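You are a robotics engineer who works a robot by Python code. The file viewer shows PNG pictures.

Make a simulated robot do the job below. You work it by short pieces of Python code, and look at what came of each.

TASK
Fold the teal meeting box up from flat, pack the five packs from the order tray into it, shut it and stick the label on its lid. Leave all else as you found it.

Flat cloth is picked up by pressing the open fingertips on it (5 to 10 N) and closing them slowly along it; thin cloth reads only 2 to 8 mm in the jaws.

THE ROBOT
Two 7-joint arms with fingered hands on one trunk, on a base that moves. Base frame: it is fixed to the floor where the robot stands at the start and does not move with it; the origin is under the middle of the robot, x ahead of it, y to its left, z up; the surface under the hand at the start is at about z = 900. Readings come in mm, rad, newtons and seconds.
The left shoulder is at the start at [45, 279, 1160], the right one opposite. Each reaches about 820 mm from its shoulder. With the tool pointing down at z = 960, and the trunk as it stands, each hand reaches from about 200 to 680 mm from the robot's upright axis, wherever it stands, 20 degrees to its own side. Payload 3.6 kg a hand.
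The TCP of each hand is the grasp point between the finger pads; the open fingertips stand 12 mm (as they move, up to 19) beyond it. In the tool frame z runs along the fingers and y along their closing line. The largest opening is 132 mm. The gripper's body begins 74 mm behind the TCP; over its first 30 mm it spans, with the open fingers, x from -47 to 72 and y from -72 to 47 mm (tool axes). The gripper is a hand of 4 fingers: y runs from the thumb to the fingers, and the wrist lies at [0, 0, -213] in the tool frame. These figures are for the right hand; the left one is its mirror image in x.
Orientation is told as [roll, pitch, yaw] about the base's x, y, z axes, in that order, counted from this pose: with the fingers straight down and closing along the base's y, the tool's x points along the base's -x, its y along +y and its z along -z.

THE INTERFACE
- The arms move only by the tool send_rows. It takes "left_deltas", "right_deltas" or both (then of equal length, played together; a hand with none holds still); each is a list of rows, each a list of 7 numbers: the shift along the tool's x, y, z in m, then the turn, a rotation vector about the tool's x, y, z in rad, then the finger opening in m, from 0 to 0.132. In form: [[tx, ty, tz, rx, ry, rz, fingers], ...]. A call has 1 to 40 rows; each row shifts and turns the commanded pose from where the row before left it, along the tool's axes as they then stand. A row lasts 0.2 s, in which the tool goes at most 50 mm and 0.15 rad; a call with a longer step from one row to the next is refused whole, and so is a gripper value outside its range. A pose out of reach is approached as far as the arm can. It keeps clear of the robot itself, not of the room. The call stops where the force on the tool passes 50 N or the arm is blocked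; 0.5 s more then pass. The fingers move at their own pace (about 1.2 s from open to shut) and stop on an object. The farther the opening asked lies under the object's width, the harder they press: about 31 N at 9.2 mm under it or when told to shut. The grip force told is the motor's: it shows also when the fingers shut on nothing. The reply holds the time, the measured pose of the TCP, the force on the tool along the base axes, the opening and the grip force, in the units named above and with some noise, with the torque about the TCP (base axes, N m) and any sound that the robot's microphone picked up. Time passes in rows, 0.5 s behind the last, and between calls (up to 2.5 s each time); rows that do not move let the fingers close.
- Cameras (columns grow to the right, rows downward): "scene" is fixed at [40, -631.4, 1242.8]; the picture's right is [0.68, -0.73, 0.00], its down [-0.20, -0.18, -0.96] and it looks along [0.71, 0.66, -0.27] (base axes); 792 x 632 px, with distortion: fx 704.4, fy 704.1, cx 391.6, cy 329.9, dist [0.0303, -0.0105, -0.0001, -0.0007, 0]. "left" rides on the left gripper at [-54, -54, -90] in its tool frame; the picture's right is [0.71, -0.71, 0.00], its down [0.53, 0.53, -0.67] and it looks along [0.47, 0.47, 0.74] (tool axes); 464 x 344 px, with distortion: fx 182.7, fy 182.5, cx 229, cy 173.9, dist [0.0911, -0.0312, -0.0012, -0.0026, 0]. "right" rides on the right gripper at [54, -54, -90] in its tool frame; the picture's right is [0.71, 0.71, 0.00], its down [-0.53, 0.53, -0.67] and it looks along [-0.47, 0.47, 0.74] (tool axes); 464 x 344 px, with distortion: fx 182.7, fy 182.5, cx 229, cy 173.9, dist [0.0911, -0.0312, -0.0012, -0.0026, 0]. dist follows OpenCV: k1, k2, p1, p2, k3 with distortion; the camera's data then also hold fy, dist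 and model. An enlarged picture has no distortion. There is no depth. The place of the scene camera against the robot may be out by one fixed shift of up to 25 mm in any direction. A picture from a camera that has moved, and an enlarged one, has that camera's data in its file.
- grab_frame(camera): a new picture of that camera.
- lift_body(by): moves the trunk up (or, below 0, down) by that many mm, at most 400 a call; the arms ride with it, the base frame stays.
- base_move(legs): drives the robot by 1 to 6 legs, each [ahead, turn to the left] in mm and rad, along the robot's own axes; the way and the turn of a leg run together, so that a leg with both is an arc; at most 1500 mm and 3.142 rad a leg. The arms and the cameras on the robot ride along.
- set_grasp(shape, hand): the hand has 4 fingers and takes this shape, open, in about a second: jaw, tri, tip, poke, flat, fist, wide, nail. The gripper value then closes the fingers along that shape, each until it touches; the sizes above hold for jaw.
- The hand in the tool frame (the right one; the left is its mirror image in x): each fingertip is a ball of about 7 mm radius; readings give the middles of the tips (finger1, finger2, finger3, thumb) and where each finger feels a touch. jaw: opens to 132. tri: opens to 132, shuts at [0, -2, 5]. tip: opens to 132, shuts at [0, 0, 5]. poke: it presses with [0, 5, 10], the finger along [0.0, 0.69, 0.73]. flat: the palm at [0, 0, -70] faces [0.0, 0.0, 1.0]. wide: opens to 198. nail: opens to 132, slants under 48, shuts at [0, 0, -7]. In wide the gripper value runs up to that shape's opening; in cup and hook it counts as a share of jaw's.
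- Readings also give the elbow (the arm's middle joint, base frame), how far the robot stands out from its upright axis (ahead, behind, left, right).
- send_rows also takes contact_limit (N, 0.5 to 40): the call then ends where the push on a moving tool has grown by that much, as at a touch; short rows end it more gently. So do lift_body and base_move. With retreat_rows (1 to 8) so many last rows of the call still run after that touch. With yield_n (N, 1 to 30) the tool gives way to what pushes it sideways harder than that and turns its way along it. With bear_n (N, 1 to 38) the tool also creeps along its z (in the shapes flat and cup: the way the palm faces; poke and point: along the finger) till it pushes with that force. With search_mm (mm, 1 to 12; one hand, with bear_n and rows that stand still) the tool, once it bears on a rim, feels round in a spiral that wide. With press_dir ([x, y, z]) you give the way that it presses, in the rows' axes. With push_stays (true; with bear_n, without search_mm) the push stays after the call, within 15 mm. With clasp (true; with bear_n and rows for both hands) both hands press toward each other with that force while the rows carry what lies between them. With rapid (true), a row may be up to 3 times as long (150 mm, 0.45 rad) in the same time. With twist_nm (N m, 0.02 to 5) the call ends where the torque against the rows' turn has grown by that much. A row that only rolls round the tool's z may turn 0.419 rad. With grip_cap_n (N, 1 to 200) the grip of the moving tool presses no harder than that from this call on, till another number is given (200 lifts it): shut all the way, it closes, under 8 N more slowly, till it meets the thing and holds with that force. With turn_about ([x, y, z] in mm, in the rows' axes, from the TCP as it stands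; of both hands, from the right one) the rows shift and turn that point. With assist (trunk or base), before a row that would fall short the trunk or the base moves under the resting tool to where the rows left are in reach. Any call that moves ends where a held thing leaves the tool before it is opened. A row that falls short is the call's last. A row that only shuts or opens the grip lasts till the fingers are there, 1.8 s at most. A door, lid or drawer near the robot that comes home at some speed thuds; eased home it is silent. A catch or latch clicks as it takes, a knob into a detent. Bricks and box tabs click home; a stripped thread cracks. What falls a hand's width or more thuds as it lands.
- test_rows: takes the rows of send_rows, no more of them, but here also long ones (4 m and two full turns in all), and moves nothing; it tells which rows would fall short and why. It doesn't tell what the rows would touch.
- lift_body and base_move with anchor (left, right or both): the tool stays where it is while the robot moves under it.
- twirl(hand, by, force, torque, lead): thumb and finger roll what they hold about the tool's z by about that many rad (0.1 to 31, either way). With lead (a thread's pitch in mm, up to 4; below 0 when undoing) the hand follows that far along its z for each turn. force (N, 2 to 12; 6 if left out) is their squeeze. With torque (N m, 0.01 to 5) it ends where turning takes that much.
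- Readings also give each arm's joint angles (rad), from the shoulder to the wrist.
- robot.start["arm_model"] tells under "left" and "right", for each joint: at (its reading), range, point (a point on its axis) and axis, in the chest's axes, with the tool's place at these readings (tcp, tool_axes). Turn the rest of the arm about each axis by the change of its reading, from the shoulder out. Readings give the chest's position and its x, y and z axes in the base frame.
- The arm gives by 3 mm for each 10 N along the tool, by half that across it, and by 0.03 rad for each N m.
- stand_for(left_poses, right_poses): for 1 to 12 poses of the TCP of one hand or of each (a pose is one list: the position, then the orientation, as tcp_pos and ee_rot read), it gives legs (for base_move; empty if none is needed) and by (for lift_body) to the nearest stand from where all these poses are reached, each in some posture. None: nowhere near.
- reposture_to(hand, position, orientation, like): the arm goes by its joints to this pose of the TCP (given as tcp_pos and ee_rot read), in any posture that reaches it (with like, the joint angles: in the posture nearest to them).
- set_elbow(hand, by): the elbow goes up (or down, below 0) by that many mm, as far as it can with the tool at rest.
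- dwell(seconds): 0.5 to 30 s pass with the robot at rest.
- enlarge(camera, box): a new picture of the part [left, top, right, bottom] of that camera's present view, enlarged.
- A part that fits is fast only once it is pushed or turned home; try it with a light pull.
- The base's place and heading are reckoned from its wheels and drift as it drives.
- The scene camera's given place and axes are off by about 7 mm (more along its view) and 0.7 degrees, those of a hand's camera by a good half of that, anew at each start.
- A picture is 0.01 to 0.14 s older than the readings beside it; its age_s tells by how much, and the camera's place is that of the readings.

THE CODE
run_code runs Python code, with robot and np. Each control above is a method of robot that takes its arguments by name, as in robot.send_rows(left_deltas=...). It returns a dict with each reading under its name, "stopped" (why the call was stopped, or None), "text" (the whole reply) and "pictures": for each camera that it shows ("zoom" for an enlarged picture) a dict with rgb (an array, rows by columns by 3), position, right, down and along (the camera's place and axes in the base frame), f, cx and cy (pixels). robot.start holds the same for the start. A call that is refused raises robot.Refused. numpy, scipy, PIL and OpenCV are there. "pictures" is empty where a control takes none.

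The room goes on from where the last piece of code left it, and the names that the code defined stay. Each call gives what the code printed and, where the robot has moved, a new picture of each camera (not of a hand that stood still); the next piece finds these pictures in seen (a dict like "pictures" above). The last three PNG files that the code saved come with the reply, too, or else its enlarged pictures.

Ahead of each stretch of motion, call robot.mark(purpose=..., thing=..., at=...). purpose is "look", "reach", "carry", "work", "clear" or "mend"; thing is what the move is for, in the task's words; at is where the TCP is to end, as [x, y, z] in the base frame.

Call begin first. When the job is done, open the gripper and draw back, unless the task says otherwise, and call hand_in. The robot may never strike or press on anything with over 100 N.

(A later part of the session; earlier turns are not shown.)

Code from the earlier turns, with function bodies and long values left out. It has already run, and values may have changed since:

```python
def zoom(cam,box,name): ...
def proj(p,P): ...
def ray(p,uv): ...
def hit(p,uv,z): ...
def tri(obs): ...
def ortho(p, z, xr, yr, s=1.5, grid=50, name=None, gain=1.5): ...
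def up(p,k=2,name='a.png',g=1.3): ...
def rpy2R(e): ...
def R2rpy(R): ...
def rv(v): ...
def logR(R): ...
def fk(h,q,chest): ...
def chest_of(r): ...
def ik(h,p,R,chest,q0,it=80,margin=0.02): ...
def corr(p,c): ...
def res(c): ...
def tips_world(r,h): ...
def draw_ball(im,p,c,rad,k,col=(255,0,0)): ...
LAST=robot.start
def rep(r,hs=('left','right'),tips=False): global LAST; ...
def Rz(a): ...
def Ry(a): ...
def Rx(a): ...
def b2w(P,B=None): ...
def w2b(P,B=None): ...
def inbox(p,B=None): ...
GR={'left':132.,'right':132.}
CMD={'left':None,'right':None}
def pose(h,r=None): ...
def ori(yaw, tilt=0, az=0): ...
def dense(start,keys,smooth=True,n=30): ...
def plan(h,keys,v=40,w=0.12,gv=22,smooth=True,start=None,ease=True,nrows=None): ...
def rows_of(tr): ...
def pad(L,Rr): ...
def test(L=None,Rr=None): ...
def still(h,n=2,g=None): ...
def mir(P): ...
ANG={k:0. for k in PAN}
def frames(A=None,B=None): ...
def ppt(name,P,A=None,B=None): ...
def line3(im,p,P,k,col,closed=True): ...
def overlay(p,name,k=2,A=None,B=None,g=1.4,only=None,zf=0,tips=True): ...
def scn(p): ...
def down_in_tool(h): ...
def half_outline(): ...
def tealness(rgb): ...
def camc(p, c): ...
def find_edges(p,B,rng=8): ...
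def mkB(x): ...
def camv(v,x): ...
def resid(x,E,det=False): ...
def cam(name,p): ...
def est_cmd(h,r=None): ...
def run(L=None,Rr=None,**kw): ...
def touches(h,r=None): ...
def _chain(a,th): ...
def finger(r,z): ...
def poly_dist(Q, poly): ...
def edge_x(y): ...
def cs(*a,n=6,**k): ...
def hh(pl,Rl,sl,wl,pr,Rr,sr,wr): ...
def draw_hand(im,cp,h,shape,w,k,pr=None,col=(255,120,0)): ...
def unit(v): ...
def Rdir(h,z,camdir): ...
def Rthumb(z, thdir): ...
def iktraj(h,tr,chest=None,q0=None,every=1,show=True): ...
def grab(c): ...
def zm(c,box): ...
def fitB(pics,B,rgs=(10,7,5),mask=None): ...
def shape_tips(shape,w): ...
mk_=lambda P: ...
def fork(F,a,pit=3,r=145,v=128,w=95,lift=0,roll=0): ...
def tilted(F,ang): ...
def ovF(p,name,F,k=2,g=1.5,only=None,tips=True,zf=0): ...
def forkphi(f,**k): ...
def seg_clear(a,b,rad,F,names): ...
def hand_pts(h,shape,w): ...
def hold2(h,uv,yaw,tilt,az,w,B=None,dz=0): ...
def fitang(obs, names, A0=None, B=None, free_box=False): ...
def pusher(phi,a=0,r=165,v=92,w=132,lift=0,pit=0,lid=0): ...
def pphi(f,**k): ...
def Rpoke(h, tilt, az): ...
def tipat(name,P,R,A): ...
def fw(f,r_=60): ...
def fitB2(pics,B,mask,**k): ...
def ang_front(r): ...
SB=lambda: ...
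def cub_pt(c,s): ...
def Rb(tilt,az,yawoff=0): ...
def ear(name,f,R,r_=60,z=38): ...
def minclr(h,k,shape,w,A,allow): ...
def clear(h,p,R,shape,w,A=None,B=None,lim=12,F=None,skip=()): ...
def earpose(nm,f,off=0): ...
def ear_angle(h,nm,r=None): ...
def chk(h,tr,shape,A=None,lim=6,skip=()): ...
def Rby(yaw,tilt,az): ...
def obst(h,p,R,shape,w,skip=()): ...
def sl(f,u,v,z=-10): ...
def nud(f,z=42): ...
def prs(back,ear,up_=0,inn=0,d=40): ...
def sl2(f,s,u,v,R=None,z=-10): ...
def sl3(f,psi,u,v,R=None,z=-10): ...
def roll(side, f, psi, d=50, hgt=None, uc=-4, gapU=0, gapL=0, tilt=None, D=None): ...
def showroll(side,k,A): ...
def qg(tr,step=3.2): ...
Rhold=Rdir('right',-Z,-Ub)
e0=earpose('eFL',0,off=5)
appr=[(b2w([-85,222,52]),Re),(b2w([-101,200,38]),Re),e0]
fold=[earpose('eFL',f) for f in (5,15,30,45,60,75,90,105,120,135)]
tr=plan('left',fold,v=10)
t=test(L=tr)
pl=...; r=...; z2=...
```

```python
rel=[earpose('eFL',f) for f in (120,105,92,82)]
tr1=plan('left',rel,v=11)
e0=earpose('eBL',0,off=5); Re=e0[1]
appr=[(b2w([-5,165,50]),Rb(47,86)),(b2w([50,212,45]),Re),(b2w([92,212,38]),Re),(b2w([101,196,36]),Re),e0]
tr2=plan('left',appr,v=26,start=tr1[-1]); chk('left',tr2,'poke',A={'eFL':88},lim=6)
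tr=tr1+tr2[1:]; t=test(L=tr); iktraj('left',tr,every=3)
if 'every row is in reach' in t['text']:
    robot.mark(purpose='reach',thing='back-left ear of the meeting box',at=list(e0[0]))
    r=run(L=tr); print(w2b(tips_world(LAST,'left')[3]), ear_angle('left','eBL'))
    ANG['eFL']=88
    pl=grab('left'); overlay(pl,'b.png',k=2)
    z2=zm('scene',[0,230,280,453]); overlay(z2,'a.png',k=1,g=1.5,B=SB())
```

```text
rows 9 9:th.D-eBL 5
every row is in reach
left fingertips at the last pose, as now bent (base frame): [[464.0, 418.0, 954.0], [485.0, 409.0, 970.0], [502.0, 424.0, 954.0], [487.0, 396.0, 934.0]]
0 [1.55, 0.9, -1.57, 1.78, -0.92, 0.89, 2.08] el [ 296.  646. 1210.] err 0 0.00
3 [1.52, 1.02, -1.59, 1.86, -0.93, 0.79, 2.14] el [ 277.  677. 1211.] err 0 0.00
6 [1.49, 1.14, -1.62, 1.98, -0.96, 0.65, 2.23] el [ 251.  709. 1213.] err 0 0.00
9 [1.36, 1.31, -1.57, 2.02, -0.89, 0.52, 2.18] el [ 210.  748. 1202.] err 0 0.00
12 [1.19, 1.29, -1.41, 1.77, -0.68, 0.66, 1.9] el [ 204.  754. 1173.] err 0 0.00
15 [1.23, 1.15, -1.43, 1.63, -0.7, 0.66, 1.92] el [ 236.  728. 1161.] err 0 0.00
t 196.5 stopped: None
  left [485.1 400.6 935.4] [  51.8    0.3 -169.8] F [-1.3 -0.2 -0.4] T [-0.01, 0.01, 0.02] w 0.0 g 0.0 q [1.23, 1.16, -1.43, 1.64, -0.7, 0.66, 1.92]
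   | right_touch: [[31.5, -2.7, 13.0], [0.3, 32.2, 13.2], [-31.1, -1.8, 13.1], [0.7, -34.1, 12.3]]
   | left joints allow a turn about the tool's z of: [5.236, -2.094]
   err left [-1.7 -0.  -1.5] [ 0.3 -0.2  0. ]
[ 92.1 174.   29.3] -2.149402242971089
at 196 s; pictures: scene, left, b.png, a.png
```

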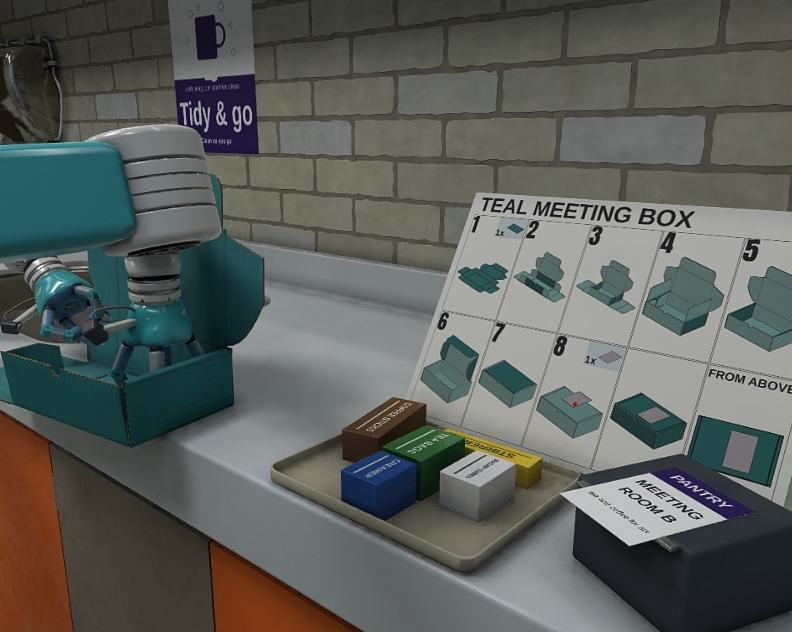

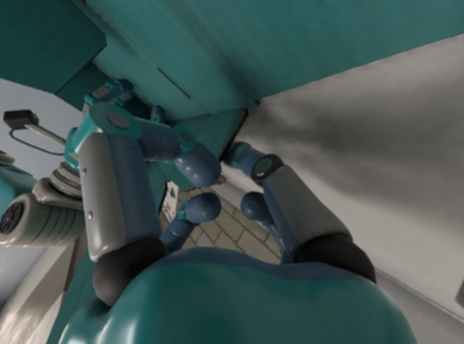

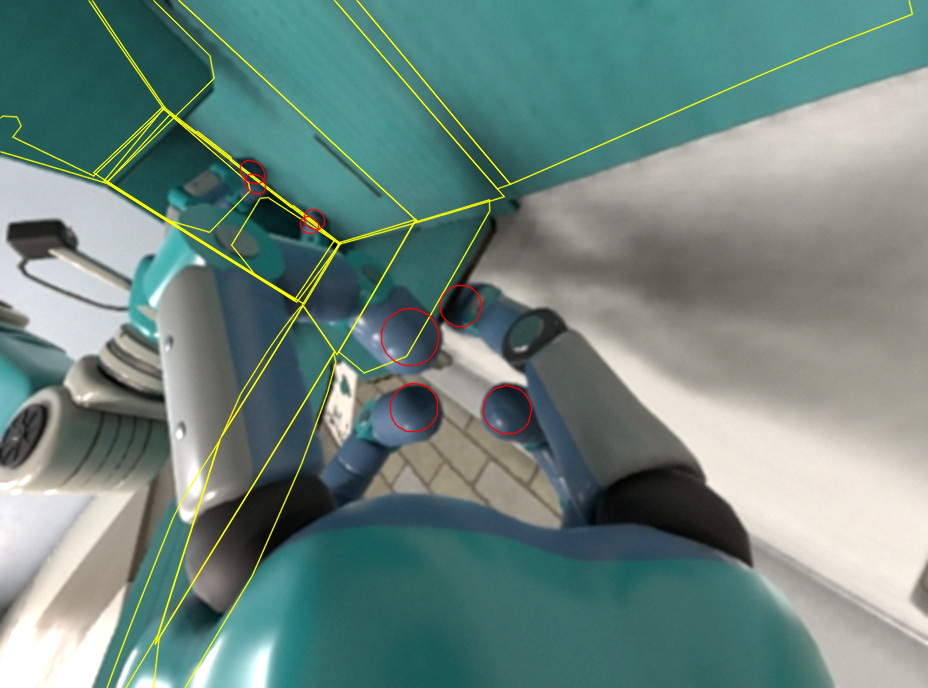

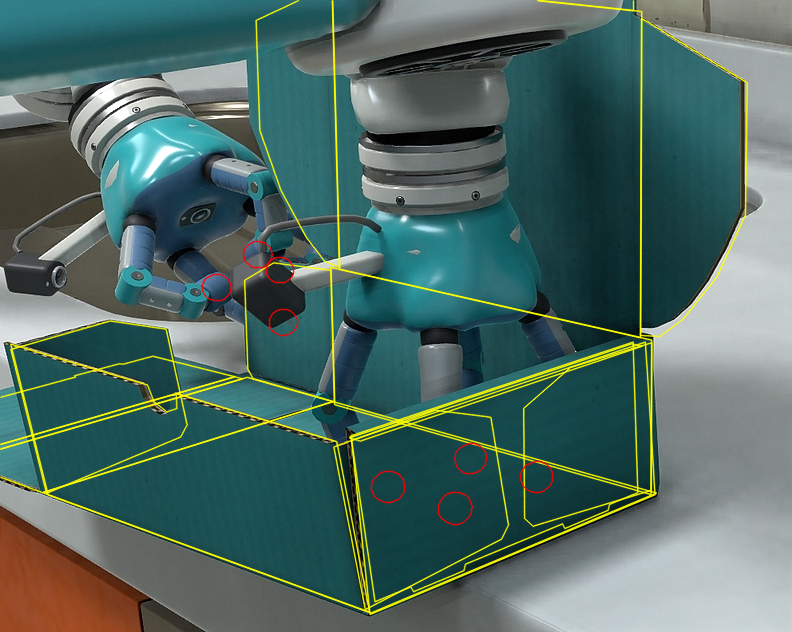

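```python
fold=[earpose('eBL',f) for f in (5,15,30,45,60,75,90,105,120,135)]
tr=plan('left',fold,v=10); t=test(L=tr); iktraj('left',tr,every=3)
if 'every row is in reach' in t['text']:
    robot.mark(purpose='work',thing='back-left ear of the meeting box',at=list(fold[-1][0]))
    r=run(L=tr); print(w2b(tips_world(LAST,'left')[3]), ear_angle('left','eBL'))
    ANG['eBL']=ear_angle('left','eBL')
    pl=grab('left'); overlay(pl,'b.png',k=2)
    z2=zm('scene',[0,230,280,453]); overlay(z2,'a.png',k=1,g=1.5,B=SB())
```

```text
every row is in reach
left fingertips at the last pose, as now bent (base frame): [[417.0, 297.0, 979.0], [441.0, 298.0, 993.0], [447.0, 320.0, 979.0], [446.0, 290.0, 956.0]]
0 [1.23, 1.16, -1.43, 1.64, -0.7, 0.65, 1.92] el [ 235.  728. 1161.] err 0 0.00
3 [1.27, 1.22, -1.5, 1.8, -0.76, 0.54, 2.05] el [ 224.  739. 1177.] err 0 0.00
6 [1.4, 1.26, -1.65, 1.96, -0.9, 0.36, 2.28] el [ 223.  737. 1204.] err 0 0.00
9 [1.77, 1.16, -2.08, 2.08, -1.11, 0.05, 2.7] el [ 246.  698. 1268.] err 0 0.00
12 [2.12, 0.84, -2.48, 2.13, -0.85, -0.3, 2.82] el [ 271.  597. 1343.] err 0 0.00
15 [2.22, 0.65, -2.53, 2.1, -0.61, -0.38, 2.86] el [ 275.  533. 1363.] err 0 0.00
16 [2.23, 0.63, -2.53, 2.09, -0.58, -0.38, 2.87] el [ 275.  526. 1364.] err 0 0.00
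t 200.1 stopped: None
  left [443.4 293.6 961.1] [  45.1   -0.1 -142.7] F [-0.4  0.5 -1. ] T [0.0, 0.06, 0.02] w 0.0 g 0.0 q [2.19, 0.71, -2.45, 2.09, -0.4, -0.32, 2.63]
   | left_touch: [-, -, -, [3.7, 0.2, 12.7]]
   | right_touch: [[31.3, -1.0, 12.8], [0.4, 30.2, 13.3], [-31.1, -0.7, 13.1], [-0.2, -34.2, 12.6]]
   | left joints allow a turn about the tool's z of: [5.934, -3.316]
   err left [ 1.8 -0.4  3.2] [-0.2  0.   0.2]
[33.5 77.9 55.2] 136.91011029695918
at 200 s; pictures: scene, left, b.png, a.png
```

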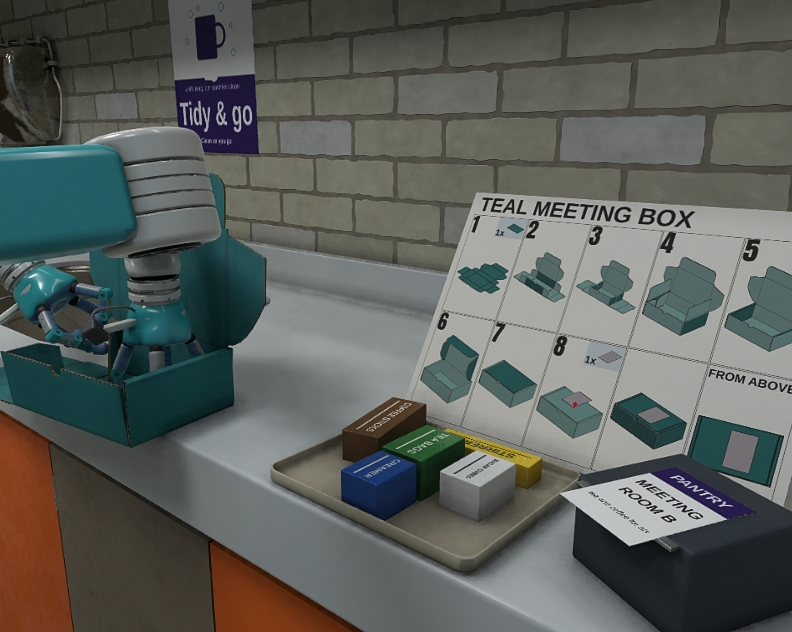

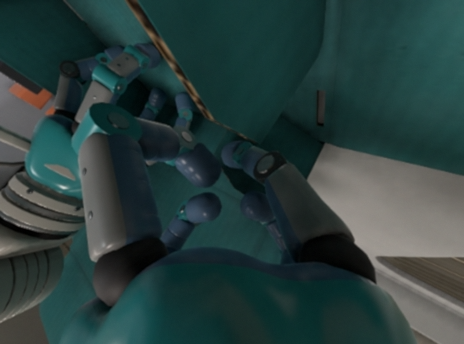

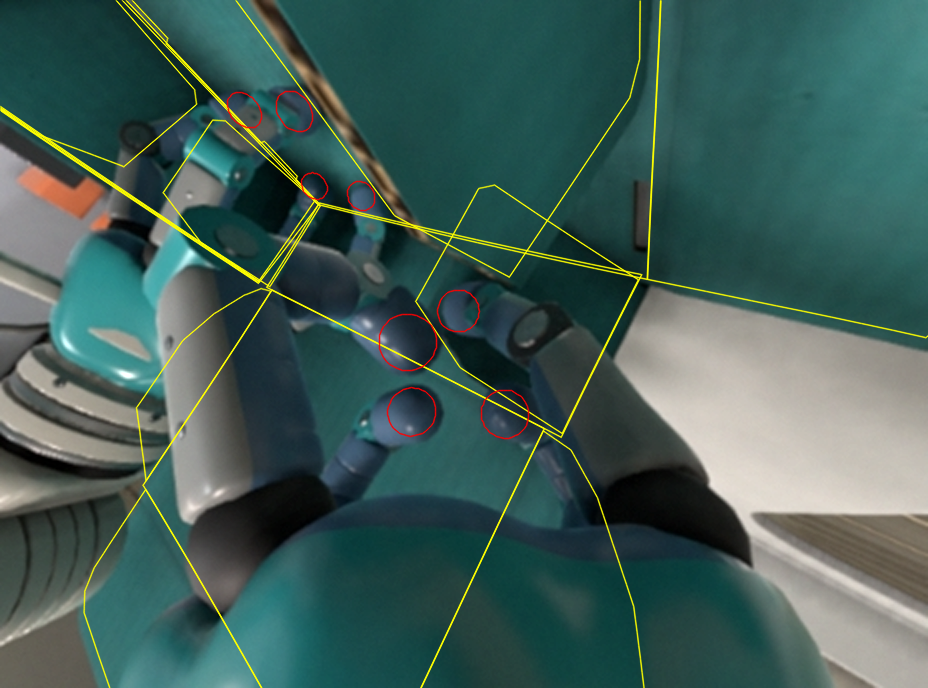

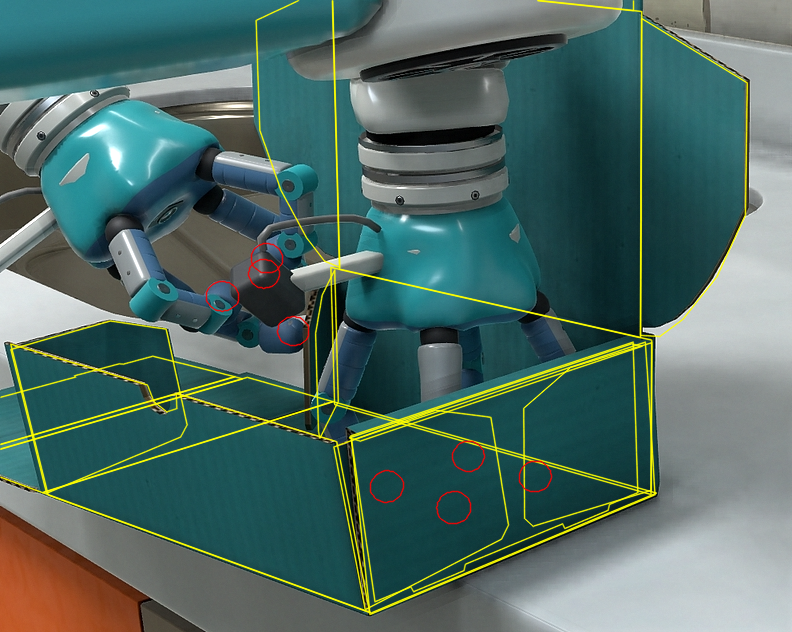

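```python
def slL(f,psi,u,v,tilt=42,az=80,z=-10):
    R=Rb(tilt,az); return (tipat('iL',(u,v,z),R,{'oL':f,'sL':psi/2,'iL':psi/2}),R)
ANG.update(eBL=88,eFL=88)
rel=[earpose('eBL',f) for f in (120,105,92,82)]
tr1=plan('left',rel,v=11)
ap=[(b2w([15,165,52]),Rb(48,92)),slL(0,0,-20,265,z=40),slL(0,0,-30,288,z=12),slL(0,0,-32,286,z=-14)]
tr2=plan('left',ap,v=26,start=tr1[-1]); chk('left',tr2,'poke',lim=8)
seqL=[(0,0,-32,255,42,80,-13),(3,0,-32,254),(15,0,-31,253),(30,0,-30,253),(45,0,-28,253),(60,0,-26,253),(75,0,-24,253,40),(87,4,-22,252,38),(91,18,-20,250,36),(91,35,-20,248,33),(91,55,-20,247,30),(91,75,-20,246,27),(91,92,-20,246,25)]
pr_,Rr_=pose('right')
for s in seqL:
    k=slL(*s); A={'oL':s[0],'sL':s[1]/2,'iL':s[1]/2}
    print(s[:2],w2b(k[0]),minclr('left',k,'poke',0,A,('iL',)),hh(k[0],k[1],'poke',0,pr_,Rr_,'jaw',50))
tr3=plan('left',[slL(*s) for s in seqL],v=20,start=tr2[-1])
tr=tr1+tr2[1:]; iktraj('left',tr+tr3[1:],every=3); t=test(L=tr+tr3[1:])
```

```text
rows 10 0:th.tip-eBL 6
(0, 0) [-31.2 259.4  -9.6] (-4.0, 'f3.D', 'iL') (238, 'f2.M', 'f1.M')
(3, 0) [-31.2 258.6   0.6] (-1.5, 'f3.D', 'iL') (238, 'f2.M', 'f1.M')
(15, 0) [-30.2 255.   29. ] (-4.2, 'f3.D', 'iL') (238, 'f2.M', 'f1.M')
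(30, 0) [-29.2 243.6  62.7] (-4.4, 'f3.D', 'iL') (227, 'f2.M', 'palm')
(45, 0) [-27.2 223.8  92.3] (-2.0, 'f3.D', 'iL') (210, 'f2.M', 'palm')
(60, 0) [-25.2 197.1 115.8] (1.8, 'f3.D', 'iL') (182, 'f2.M', 'wrist')
(75, 0) [-23.3 165.  131.8] (5.4, 'f3.D', 'iL') (146, 'f2.M', 'wrist')
(87, 4) [-21.3 132.9 137.9] (9.0, 'f3.D', 'iL') (112, 'f2.M', 'wrist')
(91, 18) [-19.3 109.4 135.9] (13.4, 'f3.D', 'iL') (88, 'f2.M', 'wrist')
(91, 35) [-19.3  94.1 129.3] (16.6, 'f3.D', 'iL') (73, 'f2.M', 'wrist')
(91, 55) [-19.4  78.9 117.7] (16.2, 'th.M', 'iL') (62, 'f2.M', 'wrist')
(91, 75) [-19.4  68.7 102.2] (10.8, 'th.M', 'iL') (52, 'f2.M', 'neck')
(91, 92) [-19.4  63.8  87.2] (5.1, 'th.M', 'iL') (45, 'f2.M', 'palm')
0 [2.19, 0.71, -2.45, 2.09, -0.4, -0.32, 2.63] el [ 275.  551. 1354.] err 0 0.00
3 [2.12, 0.83, -2.43, 2.13, -0.54, -0.29, 2.58] el [ 272.  591. 1341.] err 0 0.00
6 [1.94, 1.05, -2.27, 2.11, -0.78, -0.09, 2.52] el [ 257.  662. 1301.] err 0 0.00
9 [1.58, 1.26, -1.83, 2.05, -0.89, 0.31, 2.33] el [ 226.  728. 1234.] err 0 0.00
12 [1.44, 1.43, -1.68, 2.05, -0.79, 0.6, 2.02] el [ 180.  764. 1223.] err 0 0.00
15 [1.34, 1.56, -1.68, 2.05, -0.75, 0.72, 1.79] el [ 143.  784. 1221.] err 0 0.00
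18 [1.28, 1.49, -1.71, 2.03, -0.78, 0.63, 1.76] el [ 158.  779. 1204.] err 0 0.00
21 [1.39, 1.48, -1.71, 2.08, -0.81, 0.64, 1.91] el [ 165.  773. 1220.] err 0 0.00
24 [1.52, 1.49, -1.68, 2.11, -0.8, 0.71, 2.04] el [ 165.  768. 1241.] err 0 0.00
27 [1.64, 1.41, -1.65, 2.11, -0.81, 0.73, 2.21] el [ 187.  750. 1258.] err 0 0.00
30 [1.77, 1.25, -1.67, 2.06, -0.88, 0.73, 2.42] el [ 226.  712. 1278.] err 0 0.00
33 [1.88, 1.02, -1.74, 1.96, -0.97, 0.72, 2.61] el [ 267.  651. 1296.] err 0 0.00
36 [1.91, 0.84, -1.82, 1.88, -1.05, 0.72, 2.72] el [ 291.  601. 1298.] err 0 0.00
every row is in reach
left fingertips at the last pose, as now bent (base frame): [[377.0, 278.0, 1013.0], [397.0, 260.0, 1021.0], [415.0, 278.0, 1013.0], [396.0, 265.0, 984.0]]
at 200 s; pictures: scene
```

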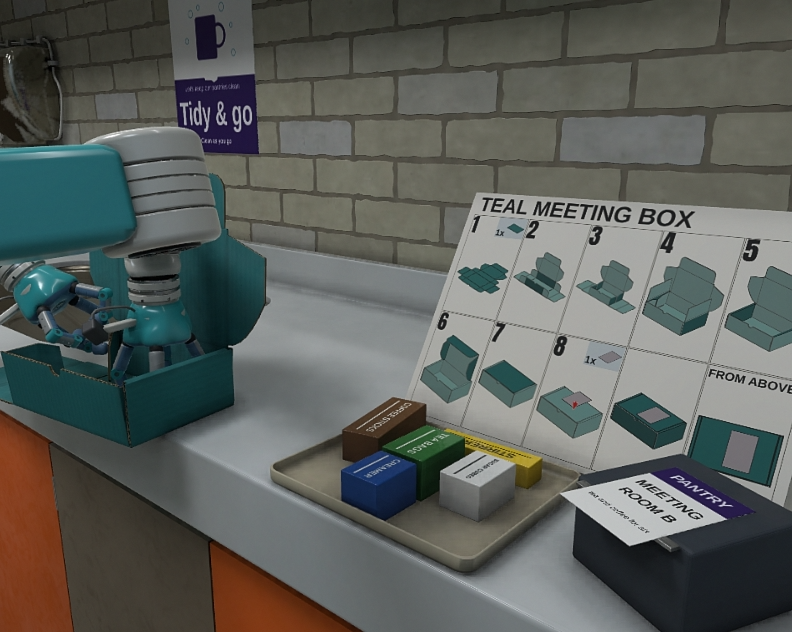

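```python
for f in (0,15,30,45,60,75):
    out=[]
    for tl in (10,20,30,42,55,65,75):
        k=slL(f,0,-32,256,tl,90); c=minclr('left',k,'poke',0,{'oL':f},('iL',))
        cD=[x for x in clear('left',k[0],k[1],'poke',0,{'oL':f},lim=25) if x[1]=='th.D']
        out.append('%d:%.0f %s(%.0f)'%(tl,c[0],c[1]+('t' if c[2]=='table' else ''),cD[0][0]))
    print(f,' | '.join(out))
S,lab=hand_pts('left','poke',0)
for s,l in zip(S,lab):
    if l[:2] in('f3','th'): print(l,s.round(1))
```

```text
0 10:-1 th.M(-6) | 20:0 th.M(-4) | 30:2 th.M(-2) | 42:1 f1.D(-0) | 55:1 f1.D(1) | 65:2 f3.Mt(2) | 75:-4 f3.Mt(3)
15 10:1 th.M(-3) | 20:1 f1.D(-1) | 30:1 f1.D(0) | 42:2 f1.D(1) | 55:4 f1.D(3) | 65:5 f1.D(3) | 75:7 f1.D(4)
30 10:1 f1.D(-0) | 20:1 f1.D(1) | 30:2 f1.D(2) | 42:4 f1.D(3) | 55:6 f1.D(4) | 65:8 f1.D(4) | 75:10 f1.D(5)
45 10:1 f1.D(1) | 20:3 f1.D(2) | 30:4 f1.D(3) | 42:6 f1.D(4) | 55:9 f1.D(4) | 65:12 f1.D(5) | 75:14 f1.D(5)
60 10:4 f1.D(3) | 20:5 f1.D(3) | 30:7 f1.D(4) | 42:10 f1.D(5) | 55:13 f1.D(5) | 65:15 f1.D(5) | 75:17 f1.D(5)
75 10:6 f1.D(4) | 20:8 f1.D(4) | 30:10 f1.D(5) | 42:13 f1.D(5) | 55:16 f1.D(5) | 65:18 f1.D(5) | 75:20 f1.D(5)
f3.P [ 34.    0.  -75.    9.5]
f3.P [ 37.8   0.  -68.5   9.5]
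f3.P [ 41.6   0.  -62.1   9.5]
f3.P [ 45.4   0.  -55.6   9.5]
f3.P [ 49.2   0.  -49.1   9.5]
f3.P [ 53.    0.  -42.7   9.5]
f3.M [ 56.8   0.  -36.2   8.5]
f3.M [ 50.9   0.  -31.6   8.5]
f3.M [ 45.    0.  -26.9   8.5]
f3.M [ 39.1   0.  -22.3   8.5]
f3.D [ 33.2   0.  -17.6   7.5]
f3.D [ 28.5   0.  -20.8   7.5]
f3.D [ 23.7   0.  -23.9   7.5]
f3.tip [ 19.   0. -27.   7.]
th.P [  0.  -34.  -75.    9.5]
th.P [  0.  -33.  -67.6   9.5]
th.P [  0.  -32.1 -60.1   9.5]
th.P [  0.  -31.1 -52.7   9.5]
th.P [  0.  -30.1 -45.2   9.5]
th.P [  0.  -29.2 -37.8   9.5]
th.M [  0.  -28.2 -30.4   8.5]
th.M [  0.  -24.3 -24.    8.5]
th.M [  0.  -20.4 -17.6   8.5]
th.M [  0.  -16.4 -11.2   8.5]
th.D [  0.  -12.5  -4.8   7.5]
th.D [ 0.  -8.  -1.4  7.5]
th.D [ 0.  -3.5  2.1  7.5]
th.tip [0.  1.  5.5 7. ]
at 200 s; pictures: none, as the robot has not moved
```

```python
ap=[(b2w([15,165,52]),Rb(48,92)),slL(0,0,-12,262,50,90,z=40),slL(0,0,-18,289,50,90,z=14),slL(0,0,-18,287,50,90,z=-13)]
tr2=plan('left',ap,v=26,start=tr1[-1]); chk('left',tr2,'poke',lim=8)
seqL=[(0,0,-18,257,50,90,-12),(3,0,-18,257,50,90),(15,0,-18,256,50,90),(30,0,-18,255,48,90),(45,0,-18,254,45,88),(60,0,-18,253,42,85),(75,0,-18,252,40,82),(87,4,-18,251,38),(91,18,-18,250,36),(91,35,-18,248,33),(91,55,-18,247,30),(91,75,-18,246,27),(91,92,-18,246,25)]
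for s in seqL[:7]:
    k=slL(*s); A={'oL':s[0],'sL':s[1]/2,'iL':s[1]/2}
    print(s[:2],w2b(k[0]),cs('left',k[0],k[1],'poke',0,A,lim=15,n=8))
tr3=plan('left',[slL(*s) for s in seqL],v=20,start=tr2[-1])
tr=tr1+tr2[1:]; t=test(L=tr+tr3[1:])
if 'every row is in reach' in t['text']:
    robot.mark(purpose='reach',thing='left side wall of the meeting box',at=list(slL(*seqL[0])[0]))
    r=run(L=tr); print(w2b(tips_world(LAST,'left')[3]))
    pl=grab('left'); overlay(pl,'b.png',k=2)
    z2=zm('scene',[0,230,280,453]); overlay(z2,'a.png',k=1,g=1.5,B=SB())
```

```text
rows 10 0:th.tip-eBL 6; 10:f3.M-table 2
(0, 0) [-18.  261.9  -9.2] f1.D-iL:-1 f3.M-table:1 f3.D-iL:1 th.tip-iL:2 th.D-iL:3
(3, 0) [-18.  262.1   0.1] f1.D-iL:-0 th.tip-iL:0 th.D-iL:1 f3.D-iL:2 f3.M-table:9
(15, 0) [-18.  258.4  29.1] th.tip-iL:0 f1.D-iL:0 th.D-iL:2 f3.D-iL:3
(30, 0) [-18.  245.7  63.2] th.tip-iL:0 f1.D-iL:1 th.D-iL:3 f3.D-iL:4
(45, 0) [-17.8 224.8  92.8] th.tip-iL:-0 th.D-iL:4 f3.D-iL:4 f1.D-iL:5
(60, 0) [-17.6 197.1 115.8] th.tip-iL:-0 th.D-iL:5 f3.D-iL:5 f3.M-iL:6
(75, 0) [-17.4 164.8 130.8] th.tip-iL:0 th.D-iL:5 f3.D-iL:6 f3.M-iL:7
every row is in reach
left fingertips at the last pose, as now bent (base frame): [[379.0, 279.0, 1013.0], [398.0, 261.0, 1022.0], [417.0, 279.0, 1013.0], [398.0, 265.0, 984.0]]
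t 203.9 stopped: None
  left [357.  490.2 890.9] [  49.7   -0.2 -169.7] F [-0.2 -0.2 -0.3] T [-0.02, 0.02, 0.03] w 0.0 g 0.0 q [1.2, 1.55, -1.71, 2.02, -0.49, 0.51, 1.54]
   | right_touch: [[30.7, -2.1, 12.0], [1.0, 31.3, 12.9], [-30.7, -1.9, 12.4], [0.8, -33.5, 11.9]]
   | left joints allow a turn about the tool's z of: [5.061, -2.269]
   err left [ 0.1 -1.5 -1.4] [0.3 0.3 0.1]
[-18.7 286.2 -14.7]
at 204 s; pictures: scene, left, b.png, a.png
```

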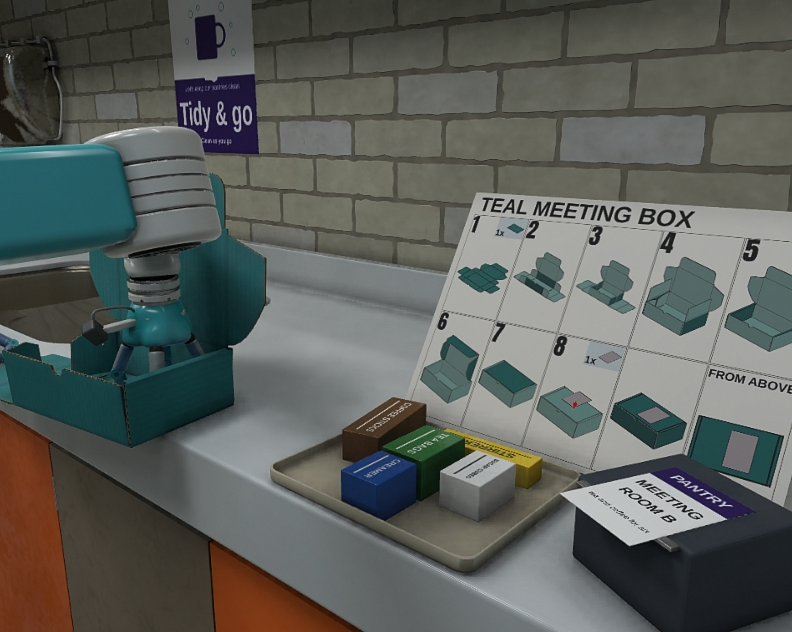

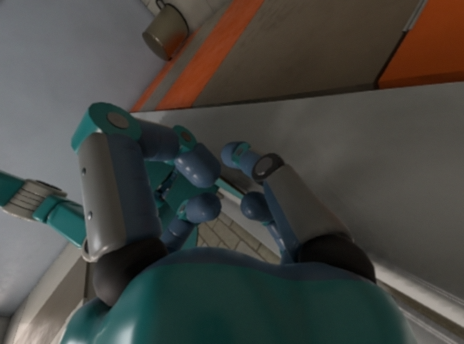

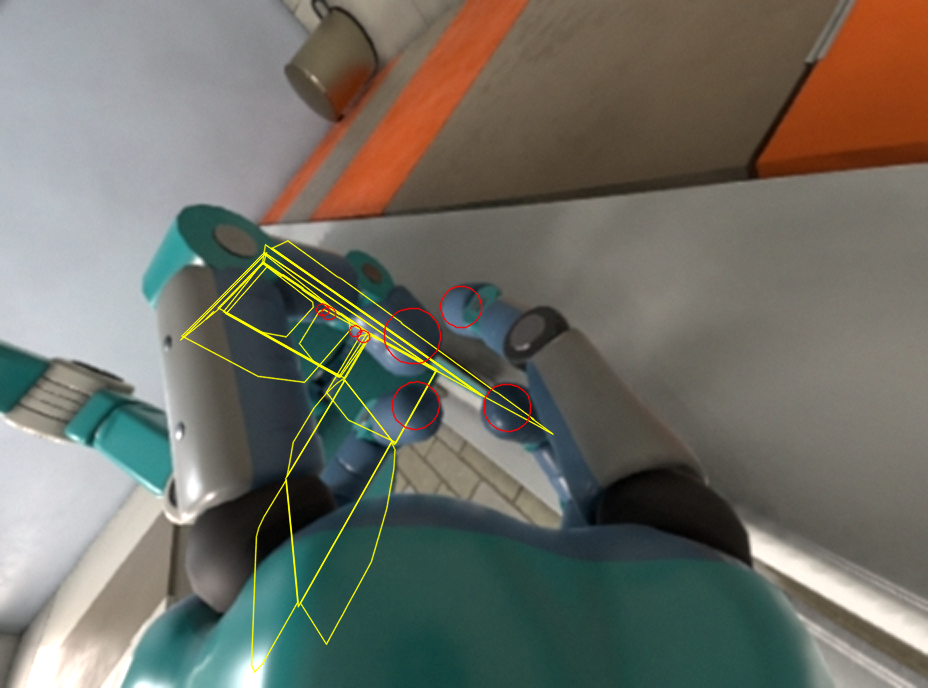

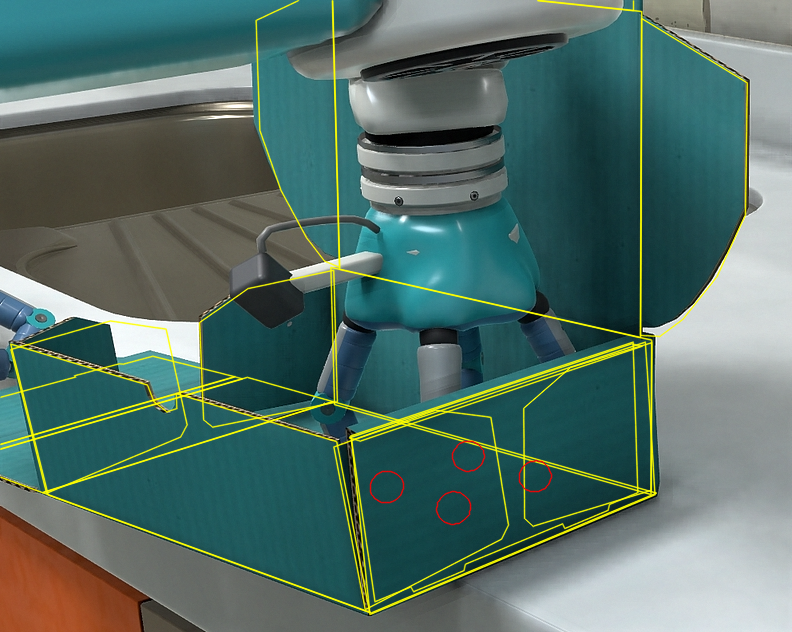

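```python
obs=[(z2,1,'eFL',(-132.5,187.6,0),(110,325)),(z2,1,'eFL',(-145.6,161.8,0),(72,318)),(z2,1,'front',(-150.7,114.3,0),(13,345))]
a,b=fitang(obs,['eFL'],A0=dict(eFL=50),B=SB())
obs=[(z2,1,'eBL',(131.5,187.6,0),(203,318)),(z2,1,'eBL',(82.9,187.6,0),(204,418))]
a2,b=fitang(obs,['eBL'],B=SB())
ANG['eFL']=a['eFL']
def earL(f,tl,az,z,rad=60,off=0,yo=0):
    R=Rb(tl,az,yo); return tipat('eFL',(-(77+z),114.3+rad,-10-off),R,{'eFL':f}),R
for f in (45,70,90,110,133):
    res=[]
    for tl in (15,25,35,45):
        for az in (45,60,75,90,105):
            for z in (45,52,58):
                k=earL(f,tl,az,z,rad=56); c=minclr('left',k,'poke',0,{'eFL':f},('eFL',))
                cb=[x for x in clear('left',k[0],k[1],'poke',0,{'eFL':f},lim=30) if x[2]=='eBL']
                res.append((min(c[0]+4,cb[0][0] if cb else 30),c[0],tl,az,z,c[1],c[2]))
    res.sort(reverse=True); print(f,res[:5])
```

```text
{'eFL': np.float64(61.3)}  res [-1. -1.  1. -1. -3. -1.]
{'eBL': np.float64(88.9)}  res [-2.  4.  1.  2.]
45 [(23.2, 19.2, 35, 105, 58, 'th.M', 'eFL'), (22.9, 18.9, 45, 105, 58, 'f3.D', 'eFL'), (21.4, 17.4, 25, 105, 58, 'f2.D', 'eFL'), (19.9, 15.9, 45, 105, 52, 'f3.D', 'eFL'), (19.8, 15.8, 35, 90, 58, 'th.M', 'eFL')]
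70 [(24.7, 20.7, 45, 90, 58, 'f3.D', 'eFL'), (24.3, 20.3, 35, 90, 58, 'f2.D', 'eFL'), (23.7, 19.7, 45, 105, 58, 'f1.D', 'eFL'), (22.3, 18.3, 25, 90, 58, 'f2.D', 'eFL'), (22.2, 18.2, 35, 75, 58, 'th.M', 'eFL')]
90 [(20.0, 17.4, 45, 90, 58, 'f1.D', 'eFL'), (19.5, 15.5, 35, 90, 58, 'f1.D', 'eFL'), (18.9, 14.9, 15, 45, 58, 'f2.D', 'eFL'), (17.5, 13.5, 25, 90, 58, 'f1.D', 'eFL'), (16.9, 16.6, 45, 90, 52, 'f1.D', 'eFL')]
110 [(19.7, 16.2, 15, 60, 58, 'f1.D', 'eFL'), (17.5, 17.5, 25, 60, 58, 'th.M', 'eBL'), (16.6, 12.6, 15, 60, 52, 'f2.D', 'eFL'), (15.9, 15.9, 35, 60, 58, 'th.M', 'eBL'), (15.8, 15.8, 15, 45, 58, 'th.M', 'eBL')]
133 [(17.4, 14.8, 25, 45, 58, 'f1.D', 'eFL'), (16.6, 12.6, 15, 45, 58, 'f1.D', 'eFL'), (13.9, 9.9, 15, 45, 52, 'f1.D', 'eFL'), (12.9, 10.4, 45, 60, 58, 'f1.D', 'eFL'), (12.9, 8.9, 35, 60, 58, 'f1.D', 'eFL')]
at 204 s; pictures: none, as the robot has not moved
```

```python
kf=[earL(61,38,90,55,55,off=6),earL(75,34,86,56,55),earL(90,30,78,56,55),earL(110,25,62,56,55),earL(133,25,48,56,55)]
ap=[slL(0,0,-24,291,50,90,z=16),(b2w([-32,245,56]),Rb(45,90)),(b2w([-36,190,62]),Rb(40,90)),kf[0]]
tra=plan('left',ap,v=30); chk('left',tra,'poke',lim=8)
trf=plan('left',kf[1:],v=10,start=tra[-1])
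trb=plan('left',[kf[3],kf[2],earL(80,33,84,56,55)],v=11,start=trf[-1])
for f,k in zip((61,75,90,110,133),kf): print(f,cs('left',k[0],k[1],'poke',0,{'eFL':f},lim=20,n=8),hh(k[0],k[1],'poke',0,pr_,Rr_,'jaw',50))
tr=tra+trf[1:]; t=test(L=tr+trb[1:]); iktraj('left',tr,every=4)
if 'every row is in reach' in t['text']:
    robot.mark(purpose='mend',thing='front-left ear of the meeting box',at=list(kf[-1][0]))
    r=run(L=tr); print(w2b(tips_world(LAST,'left')[3]), ear_angle('left','eFL'))
    z2=zm('scene',[0,230,280,453]); overlay(z2,'a.png',k=1,g=1.5,B=SB(),A={'eFL':ear_angle('left','eFL')})
```

```text
rows 8 0:f3.M-table 1; 8:th.tip-eFL 6
61 th.tip-eFL:6 th.D-eFL:10 f2.D-eFL:17 f3.D-eFL:18 (142, 'f2.M', 'palm')
75 th.tip-eFL:0 th.D-eFL:5 f2.D-eFL:18 f3.D-eFL:19 (119, 'f2.M', 'palm')
90 th.tip-eFL:-0 th.D-eFL:5 f3.D-eBL:13 f3.M-eBL:14 f2.D-eFL:18 f1.D-eFL:20 (102, 'f2.M', 'palm')
110 th.tip-eFL:-0 th.D-eFL:5 f1.D-eFL:17 f2.D-eFL:17 th.M-eBL:18 f3.D-eBL:19 f3.M-eBL:20 (87, 'f2.M', 'palm')
133 th.tip-eFL:0 th.D-eFL:5 f1.D-eFL:12 f1.M-eFL:15 th.M-eBL:17 th.P-eBL:20 (56, 'f3.M', 'palm')
every row is in reach
left fingertips at the last pose, as now bent (base frame): [[353.0, 352.0, 990.0], [373.0, 337.0, 1001.0], [391.0, 355.0, 990.0], [373.0, 336.0, 963.0]]
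0 [1.19, 1.54, -1.71, 2.02, -0.49, 0.51, 1.54] el [ 139.  788. 1199.] err 0 0.00
4 [1.52, 1.57, -1.82, 2.19, -0.79, 0.49, 2.04] el [ 144.  779. 1242.] err 0 0.00
8 [1.88, 1.21, -2.06, 2.22, -1.19, 0.33, 2.73] el [ 229.  702. 1291.] err 0 0.00
12 [1.85, 1.07, -1.92, 2.05, -1.04, 0.57, 2.54] el [ 260.  668. 1285.] err 0 0.00
16 [1.79, 0.88, -1.77, 1.82, -0.93, 0.89, 2.14] el [ 294.  621. 1267.] err 0 0.00
18 [1.77, 0.82, -1.73, 1.76, -0.9, 0.96, 2.02] el [ 303.  605. 1259.] err 0 0.00
t 208.0 stopped: None
  left [376.7 288.  967.1] [ 25.    0.1 147.8] F [1.1 2.4 0. ] T [-0.01, 0.02, 0.01] w 0.0 g 0.0 q [1.78, 0.83, -1.74, 1.77, -0.9, 0.96, 2.01]
   | left_touch: [-, -, -, [0.3, 4.4, 8.2]]
   | right_touch: [[31.6, 0.2, 12.8], -, [-32.2, -0.6, 12.9], [0.9, -35.4, 12.9]]
   | left joints allow a turn about the tool's z of: [5.236, -1.92]
   err left [-1.4  1.8  1.1] [-0.  -0.1 -0.3]
[-36.1  86.6  59.1] 132.20220872294496
at 208 s; pictures: scene, left, a.png
```

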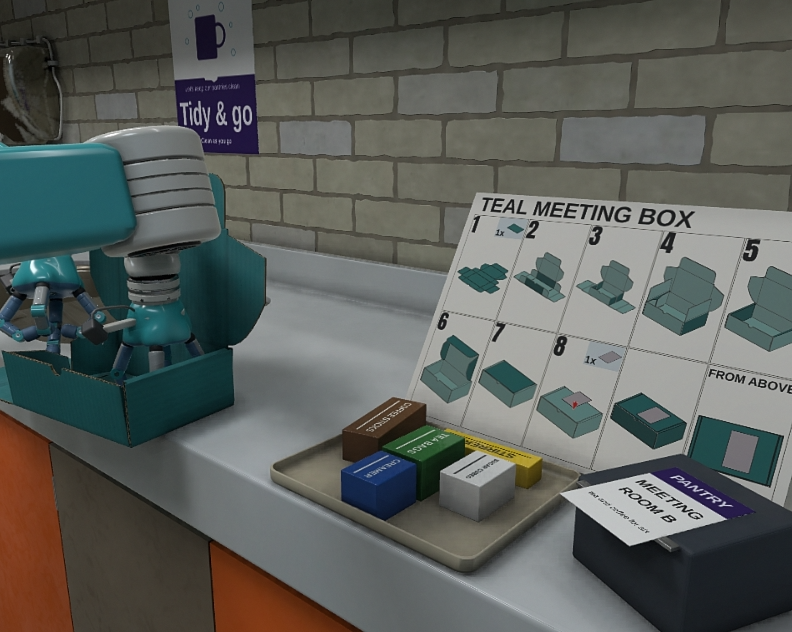

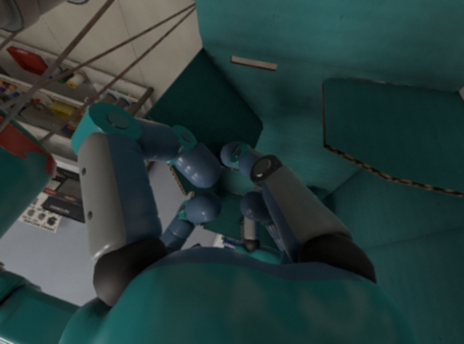

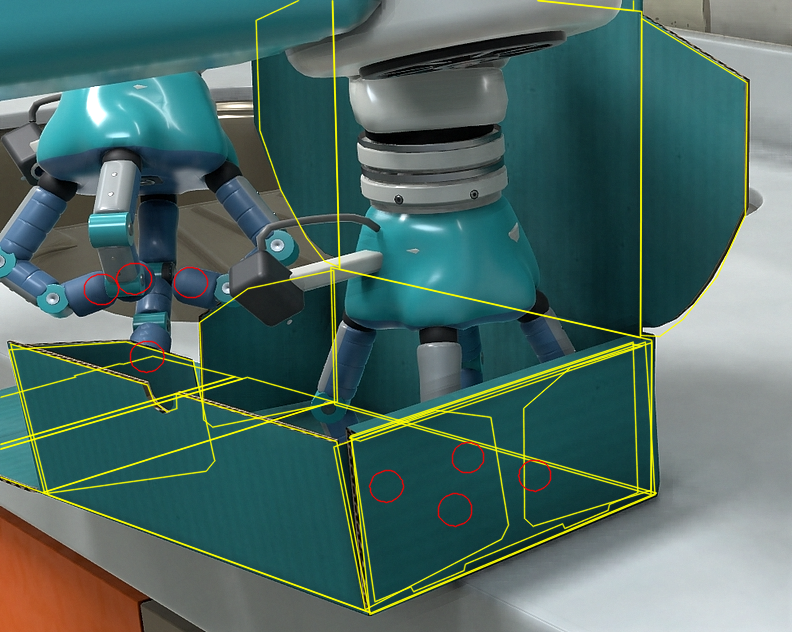

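```python
trb=plan('left',[kf[3],kf[2],earL(80,33,84,56,55)],v=11)
ap=[(b2w([-28,190,60]),Rb(40,90)),slL(0,0,-26,262,50,90,z=42),slL(0,0,-26,289,50,90,z=14),slL(0,0,-26,286,50,90,z=-12)]
tr2=plan('left',ap,v=28,start=trb[-1]); ANG['eFL']=88; chk('left',tr2,'poke',lim=8)
tr=trb+tr2[1:]; t=test(L=tr)
if 'every row is in reach' in t['text']:
    robot.mark(purpose='reach',thing='left side wall of the meeting box',at=list(slL(0,0,-26,257,50,90,-12)[0]))
    r=run(L=tr); print(w2b(tips_world(LAST,'left')[3]))
    z2=zm('scene',[0,230,280,453]); overlay(z2,'a.png',k=1,g=1.5,B=SB())
```

```text
rows 9 0:th.tip-eFL 8; 9:f3.M-table 7
every row is in reach
left fingertips at the last pose, as now bent (base frame): [[327.0, 506.0, 911.0], [348.0, 497.0, 926.0], [364.0, 513.0, 910.0], [350.0, 485.0, 889.0]]
t 211.7 stopped: None
  left [349.5 488.6 891.7] [  50.1   -0.3 -169.7] F [ 0.7  0.6 -0.5] T [0.01, 0.01, 0.0] w 0.0 g 0.0 q [1.14, 1.56, -1.66, 2.05, -0.52, 0.5, 1.56]
   | right_touch: [[32.2, -0.8, 12.8], [0.7, 32.3, 12.8], [-30.8, -1.1, 13.3], [-0.3, -34.5, 12.2]]
   | left joints allow a turn about the tool's z of: [5.061, -2.269]
   err left [ 0.3 -0.7 -1.6] [-0.2  0.3  0.2]
[-26.3 285.9 -14.9]
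at 212 s; pictures: scene, left, a.png
```

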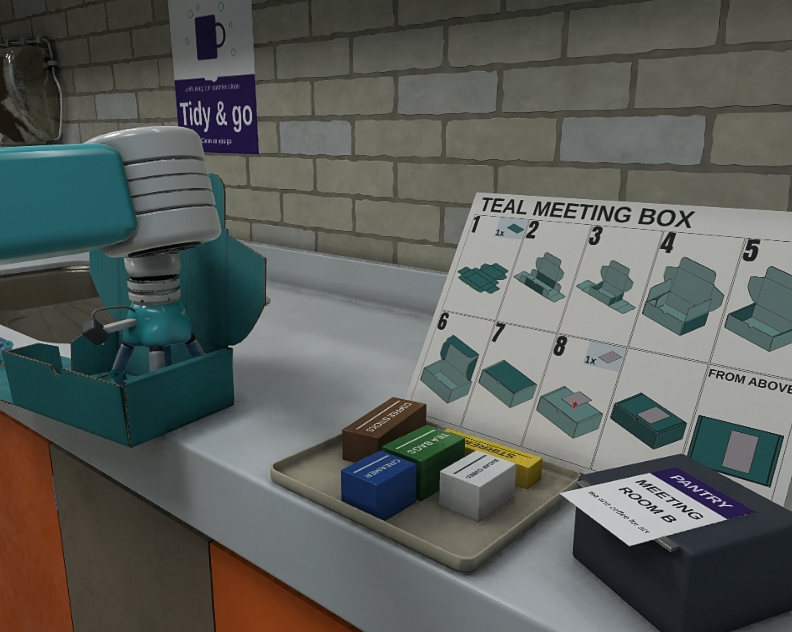

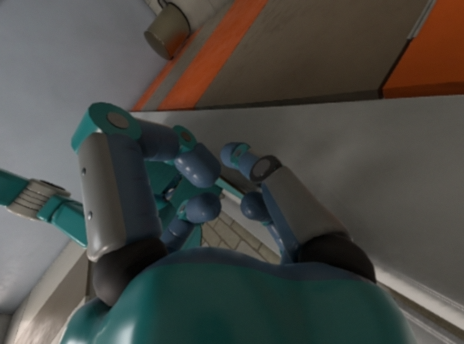

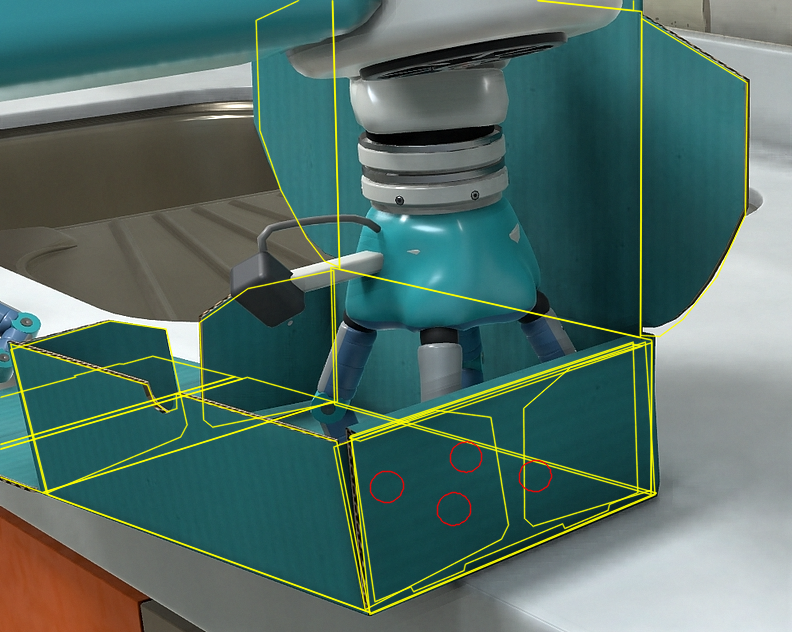

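```python
seqL=[(0,0,-26,257,50,90,-12),(3,0,-26,257,50,90),(15,0,-25,256,50,90),(30,0,-24,255,48,90),(45,0,-22,254,45,88),(60,0,-20,253,42,85),(75,0,-18,252,40,82),(87,4,-18,251,38),(91,18,-18,250,36),(91,35,-18,248,33),(91,55,-18,247,30),(91,75,-18,246,27),(91,92,-18,246,25)]
tr=plan('left',[slL(*seqL[0])],v=6)
r=run(L=tr,contact_limit=3); print(w2b(tips_world(LAST,'left')[3]))
if not r['stopped']:
    robot.mark(purpose='work',thing='left side wall of the meeting box',at=list(slL(*seqL[-1])[0]))
    tr=plan('left',[slL(*s) for s in seqL[1:6]],v=13)
    r=run(L=tr); ANG['oL']=56; ANG['sL']=ANG['iL']=5
pl=grab('left'); overlay(pl,'b.png',k=2)
z2=zm('scene',[0,230,280,453]); overlay(z2,'a.png',k=1,g=1.5,B=SB())
```

```text
t 213.5 stopped: None
  left [354.4 462.3 894.6] [  49.8    0.1 -169.7] F [ 0.3 -1.   0.8] T [-0.01, 0.0, 0.01] w 0.0 g 0.0 q [1.22, 1.51, -1.71, 2.09, -0.59, 0.42, 1.68]
   | right_touch: [[31.8, -1.1, 12.9], -, [-31.5, -0.7, 13.0], [-1.1, -34.6, 13.0]]
   | left joints allow a turn about the tool's z of: [5.236, -2.269]
   err left [0.1 1.5 1.3] [ 0.2 -0.   0.2]
[-26.1 259.2 -12. ]
t 216.6 stopped: None
  left [ 371.8  397.6 1019.7] [  42.2    0.1 -175.3] F [-0.9  1.5  0. ] T [0.0, 0.0, -0.03] w 0.0 g 0.0 q [1.74, 1.43, -1.78, 2.14, -0.81, 0.63, 2.25]
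   | left_touch: [-, -, -, [0.1, 5.7, 7.2]]
   | right_touch: [[32.5, -0.9, 13.3], [-1.0, 31.7, 12.8], [-32.3, -1.1, 13.0], [-1.3, -34.2, 13.0]]
   | left joints allow a turn about the tool's z of: [5.585, -1.571]
   err left [-0.2 -0.6  1.4] [-0.2 -0.1 -0.4]
at 217 s; pictures: scene, left, b.png, a.png
```

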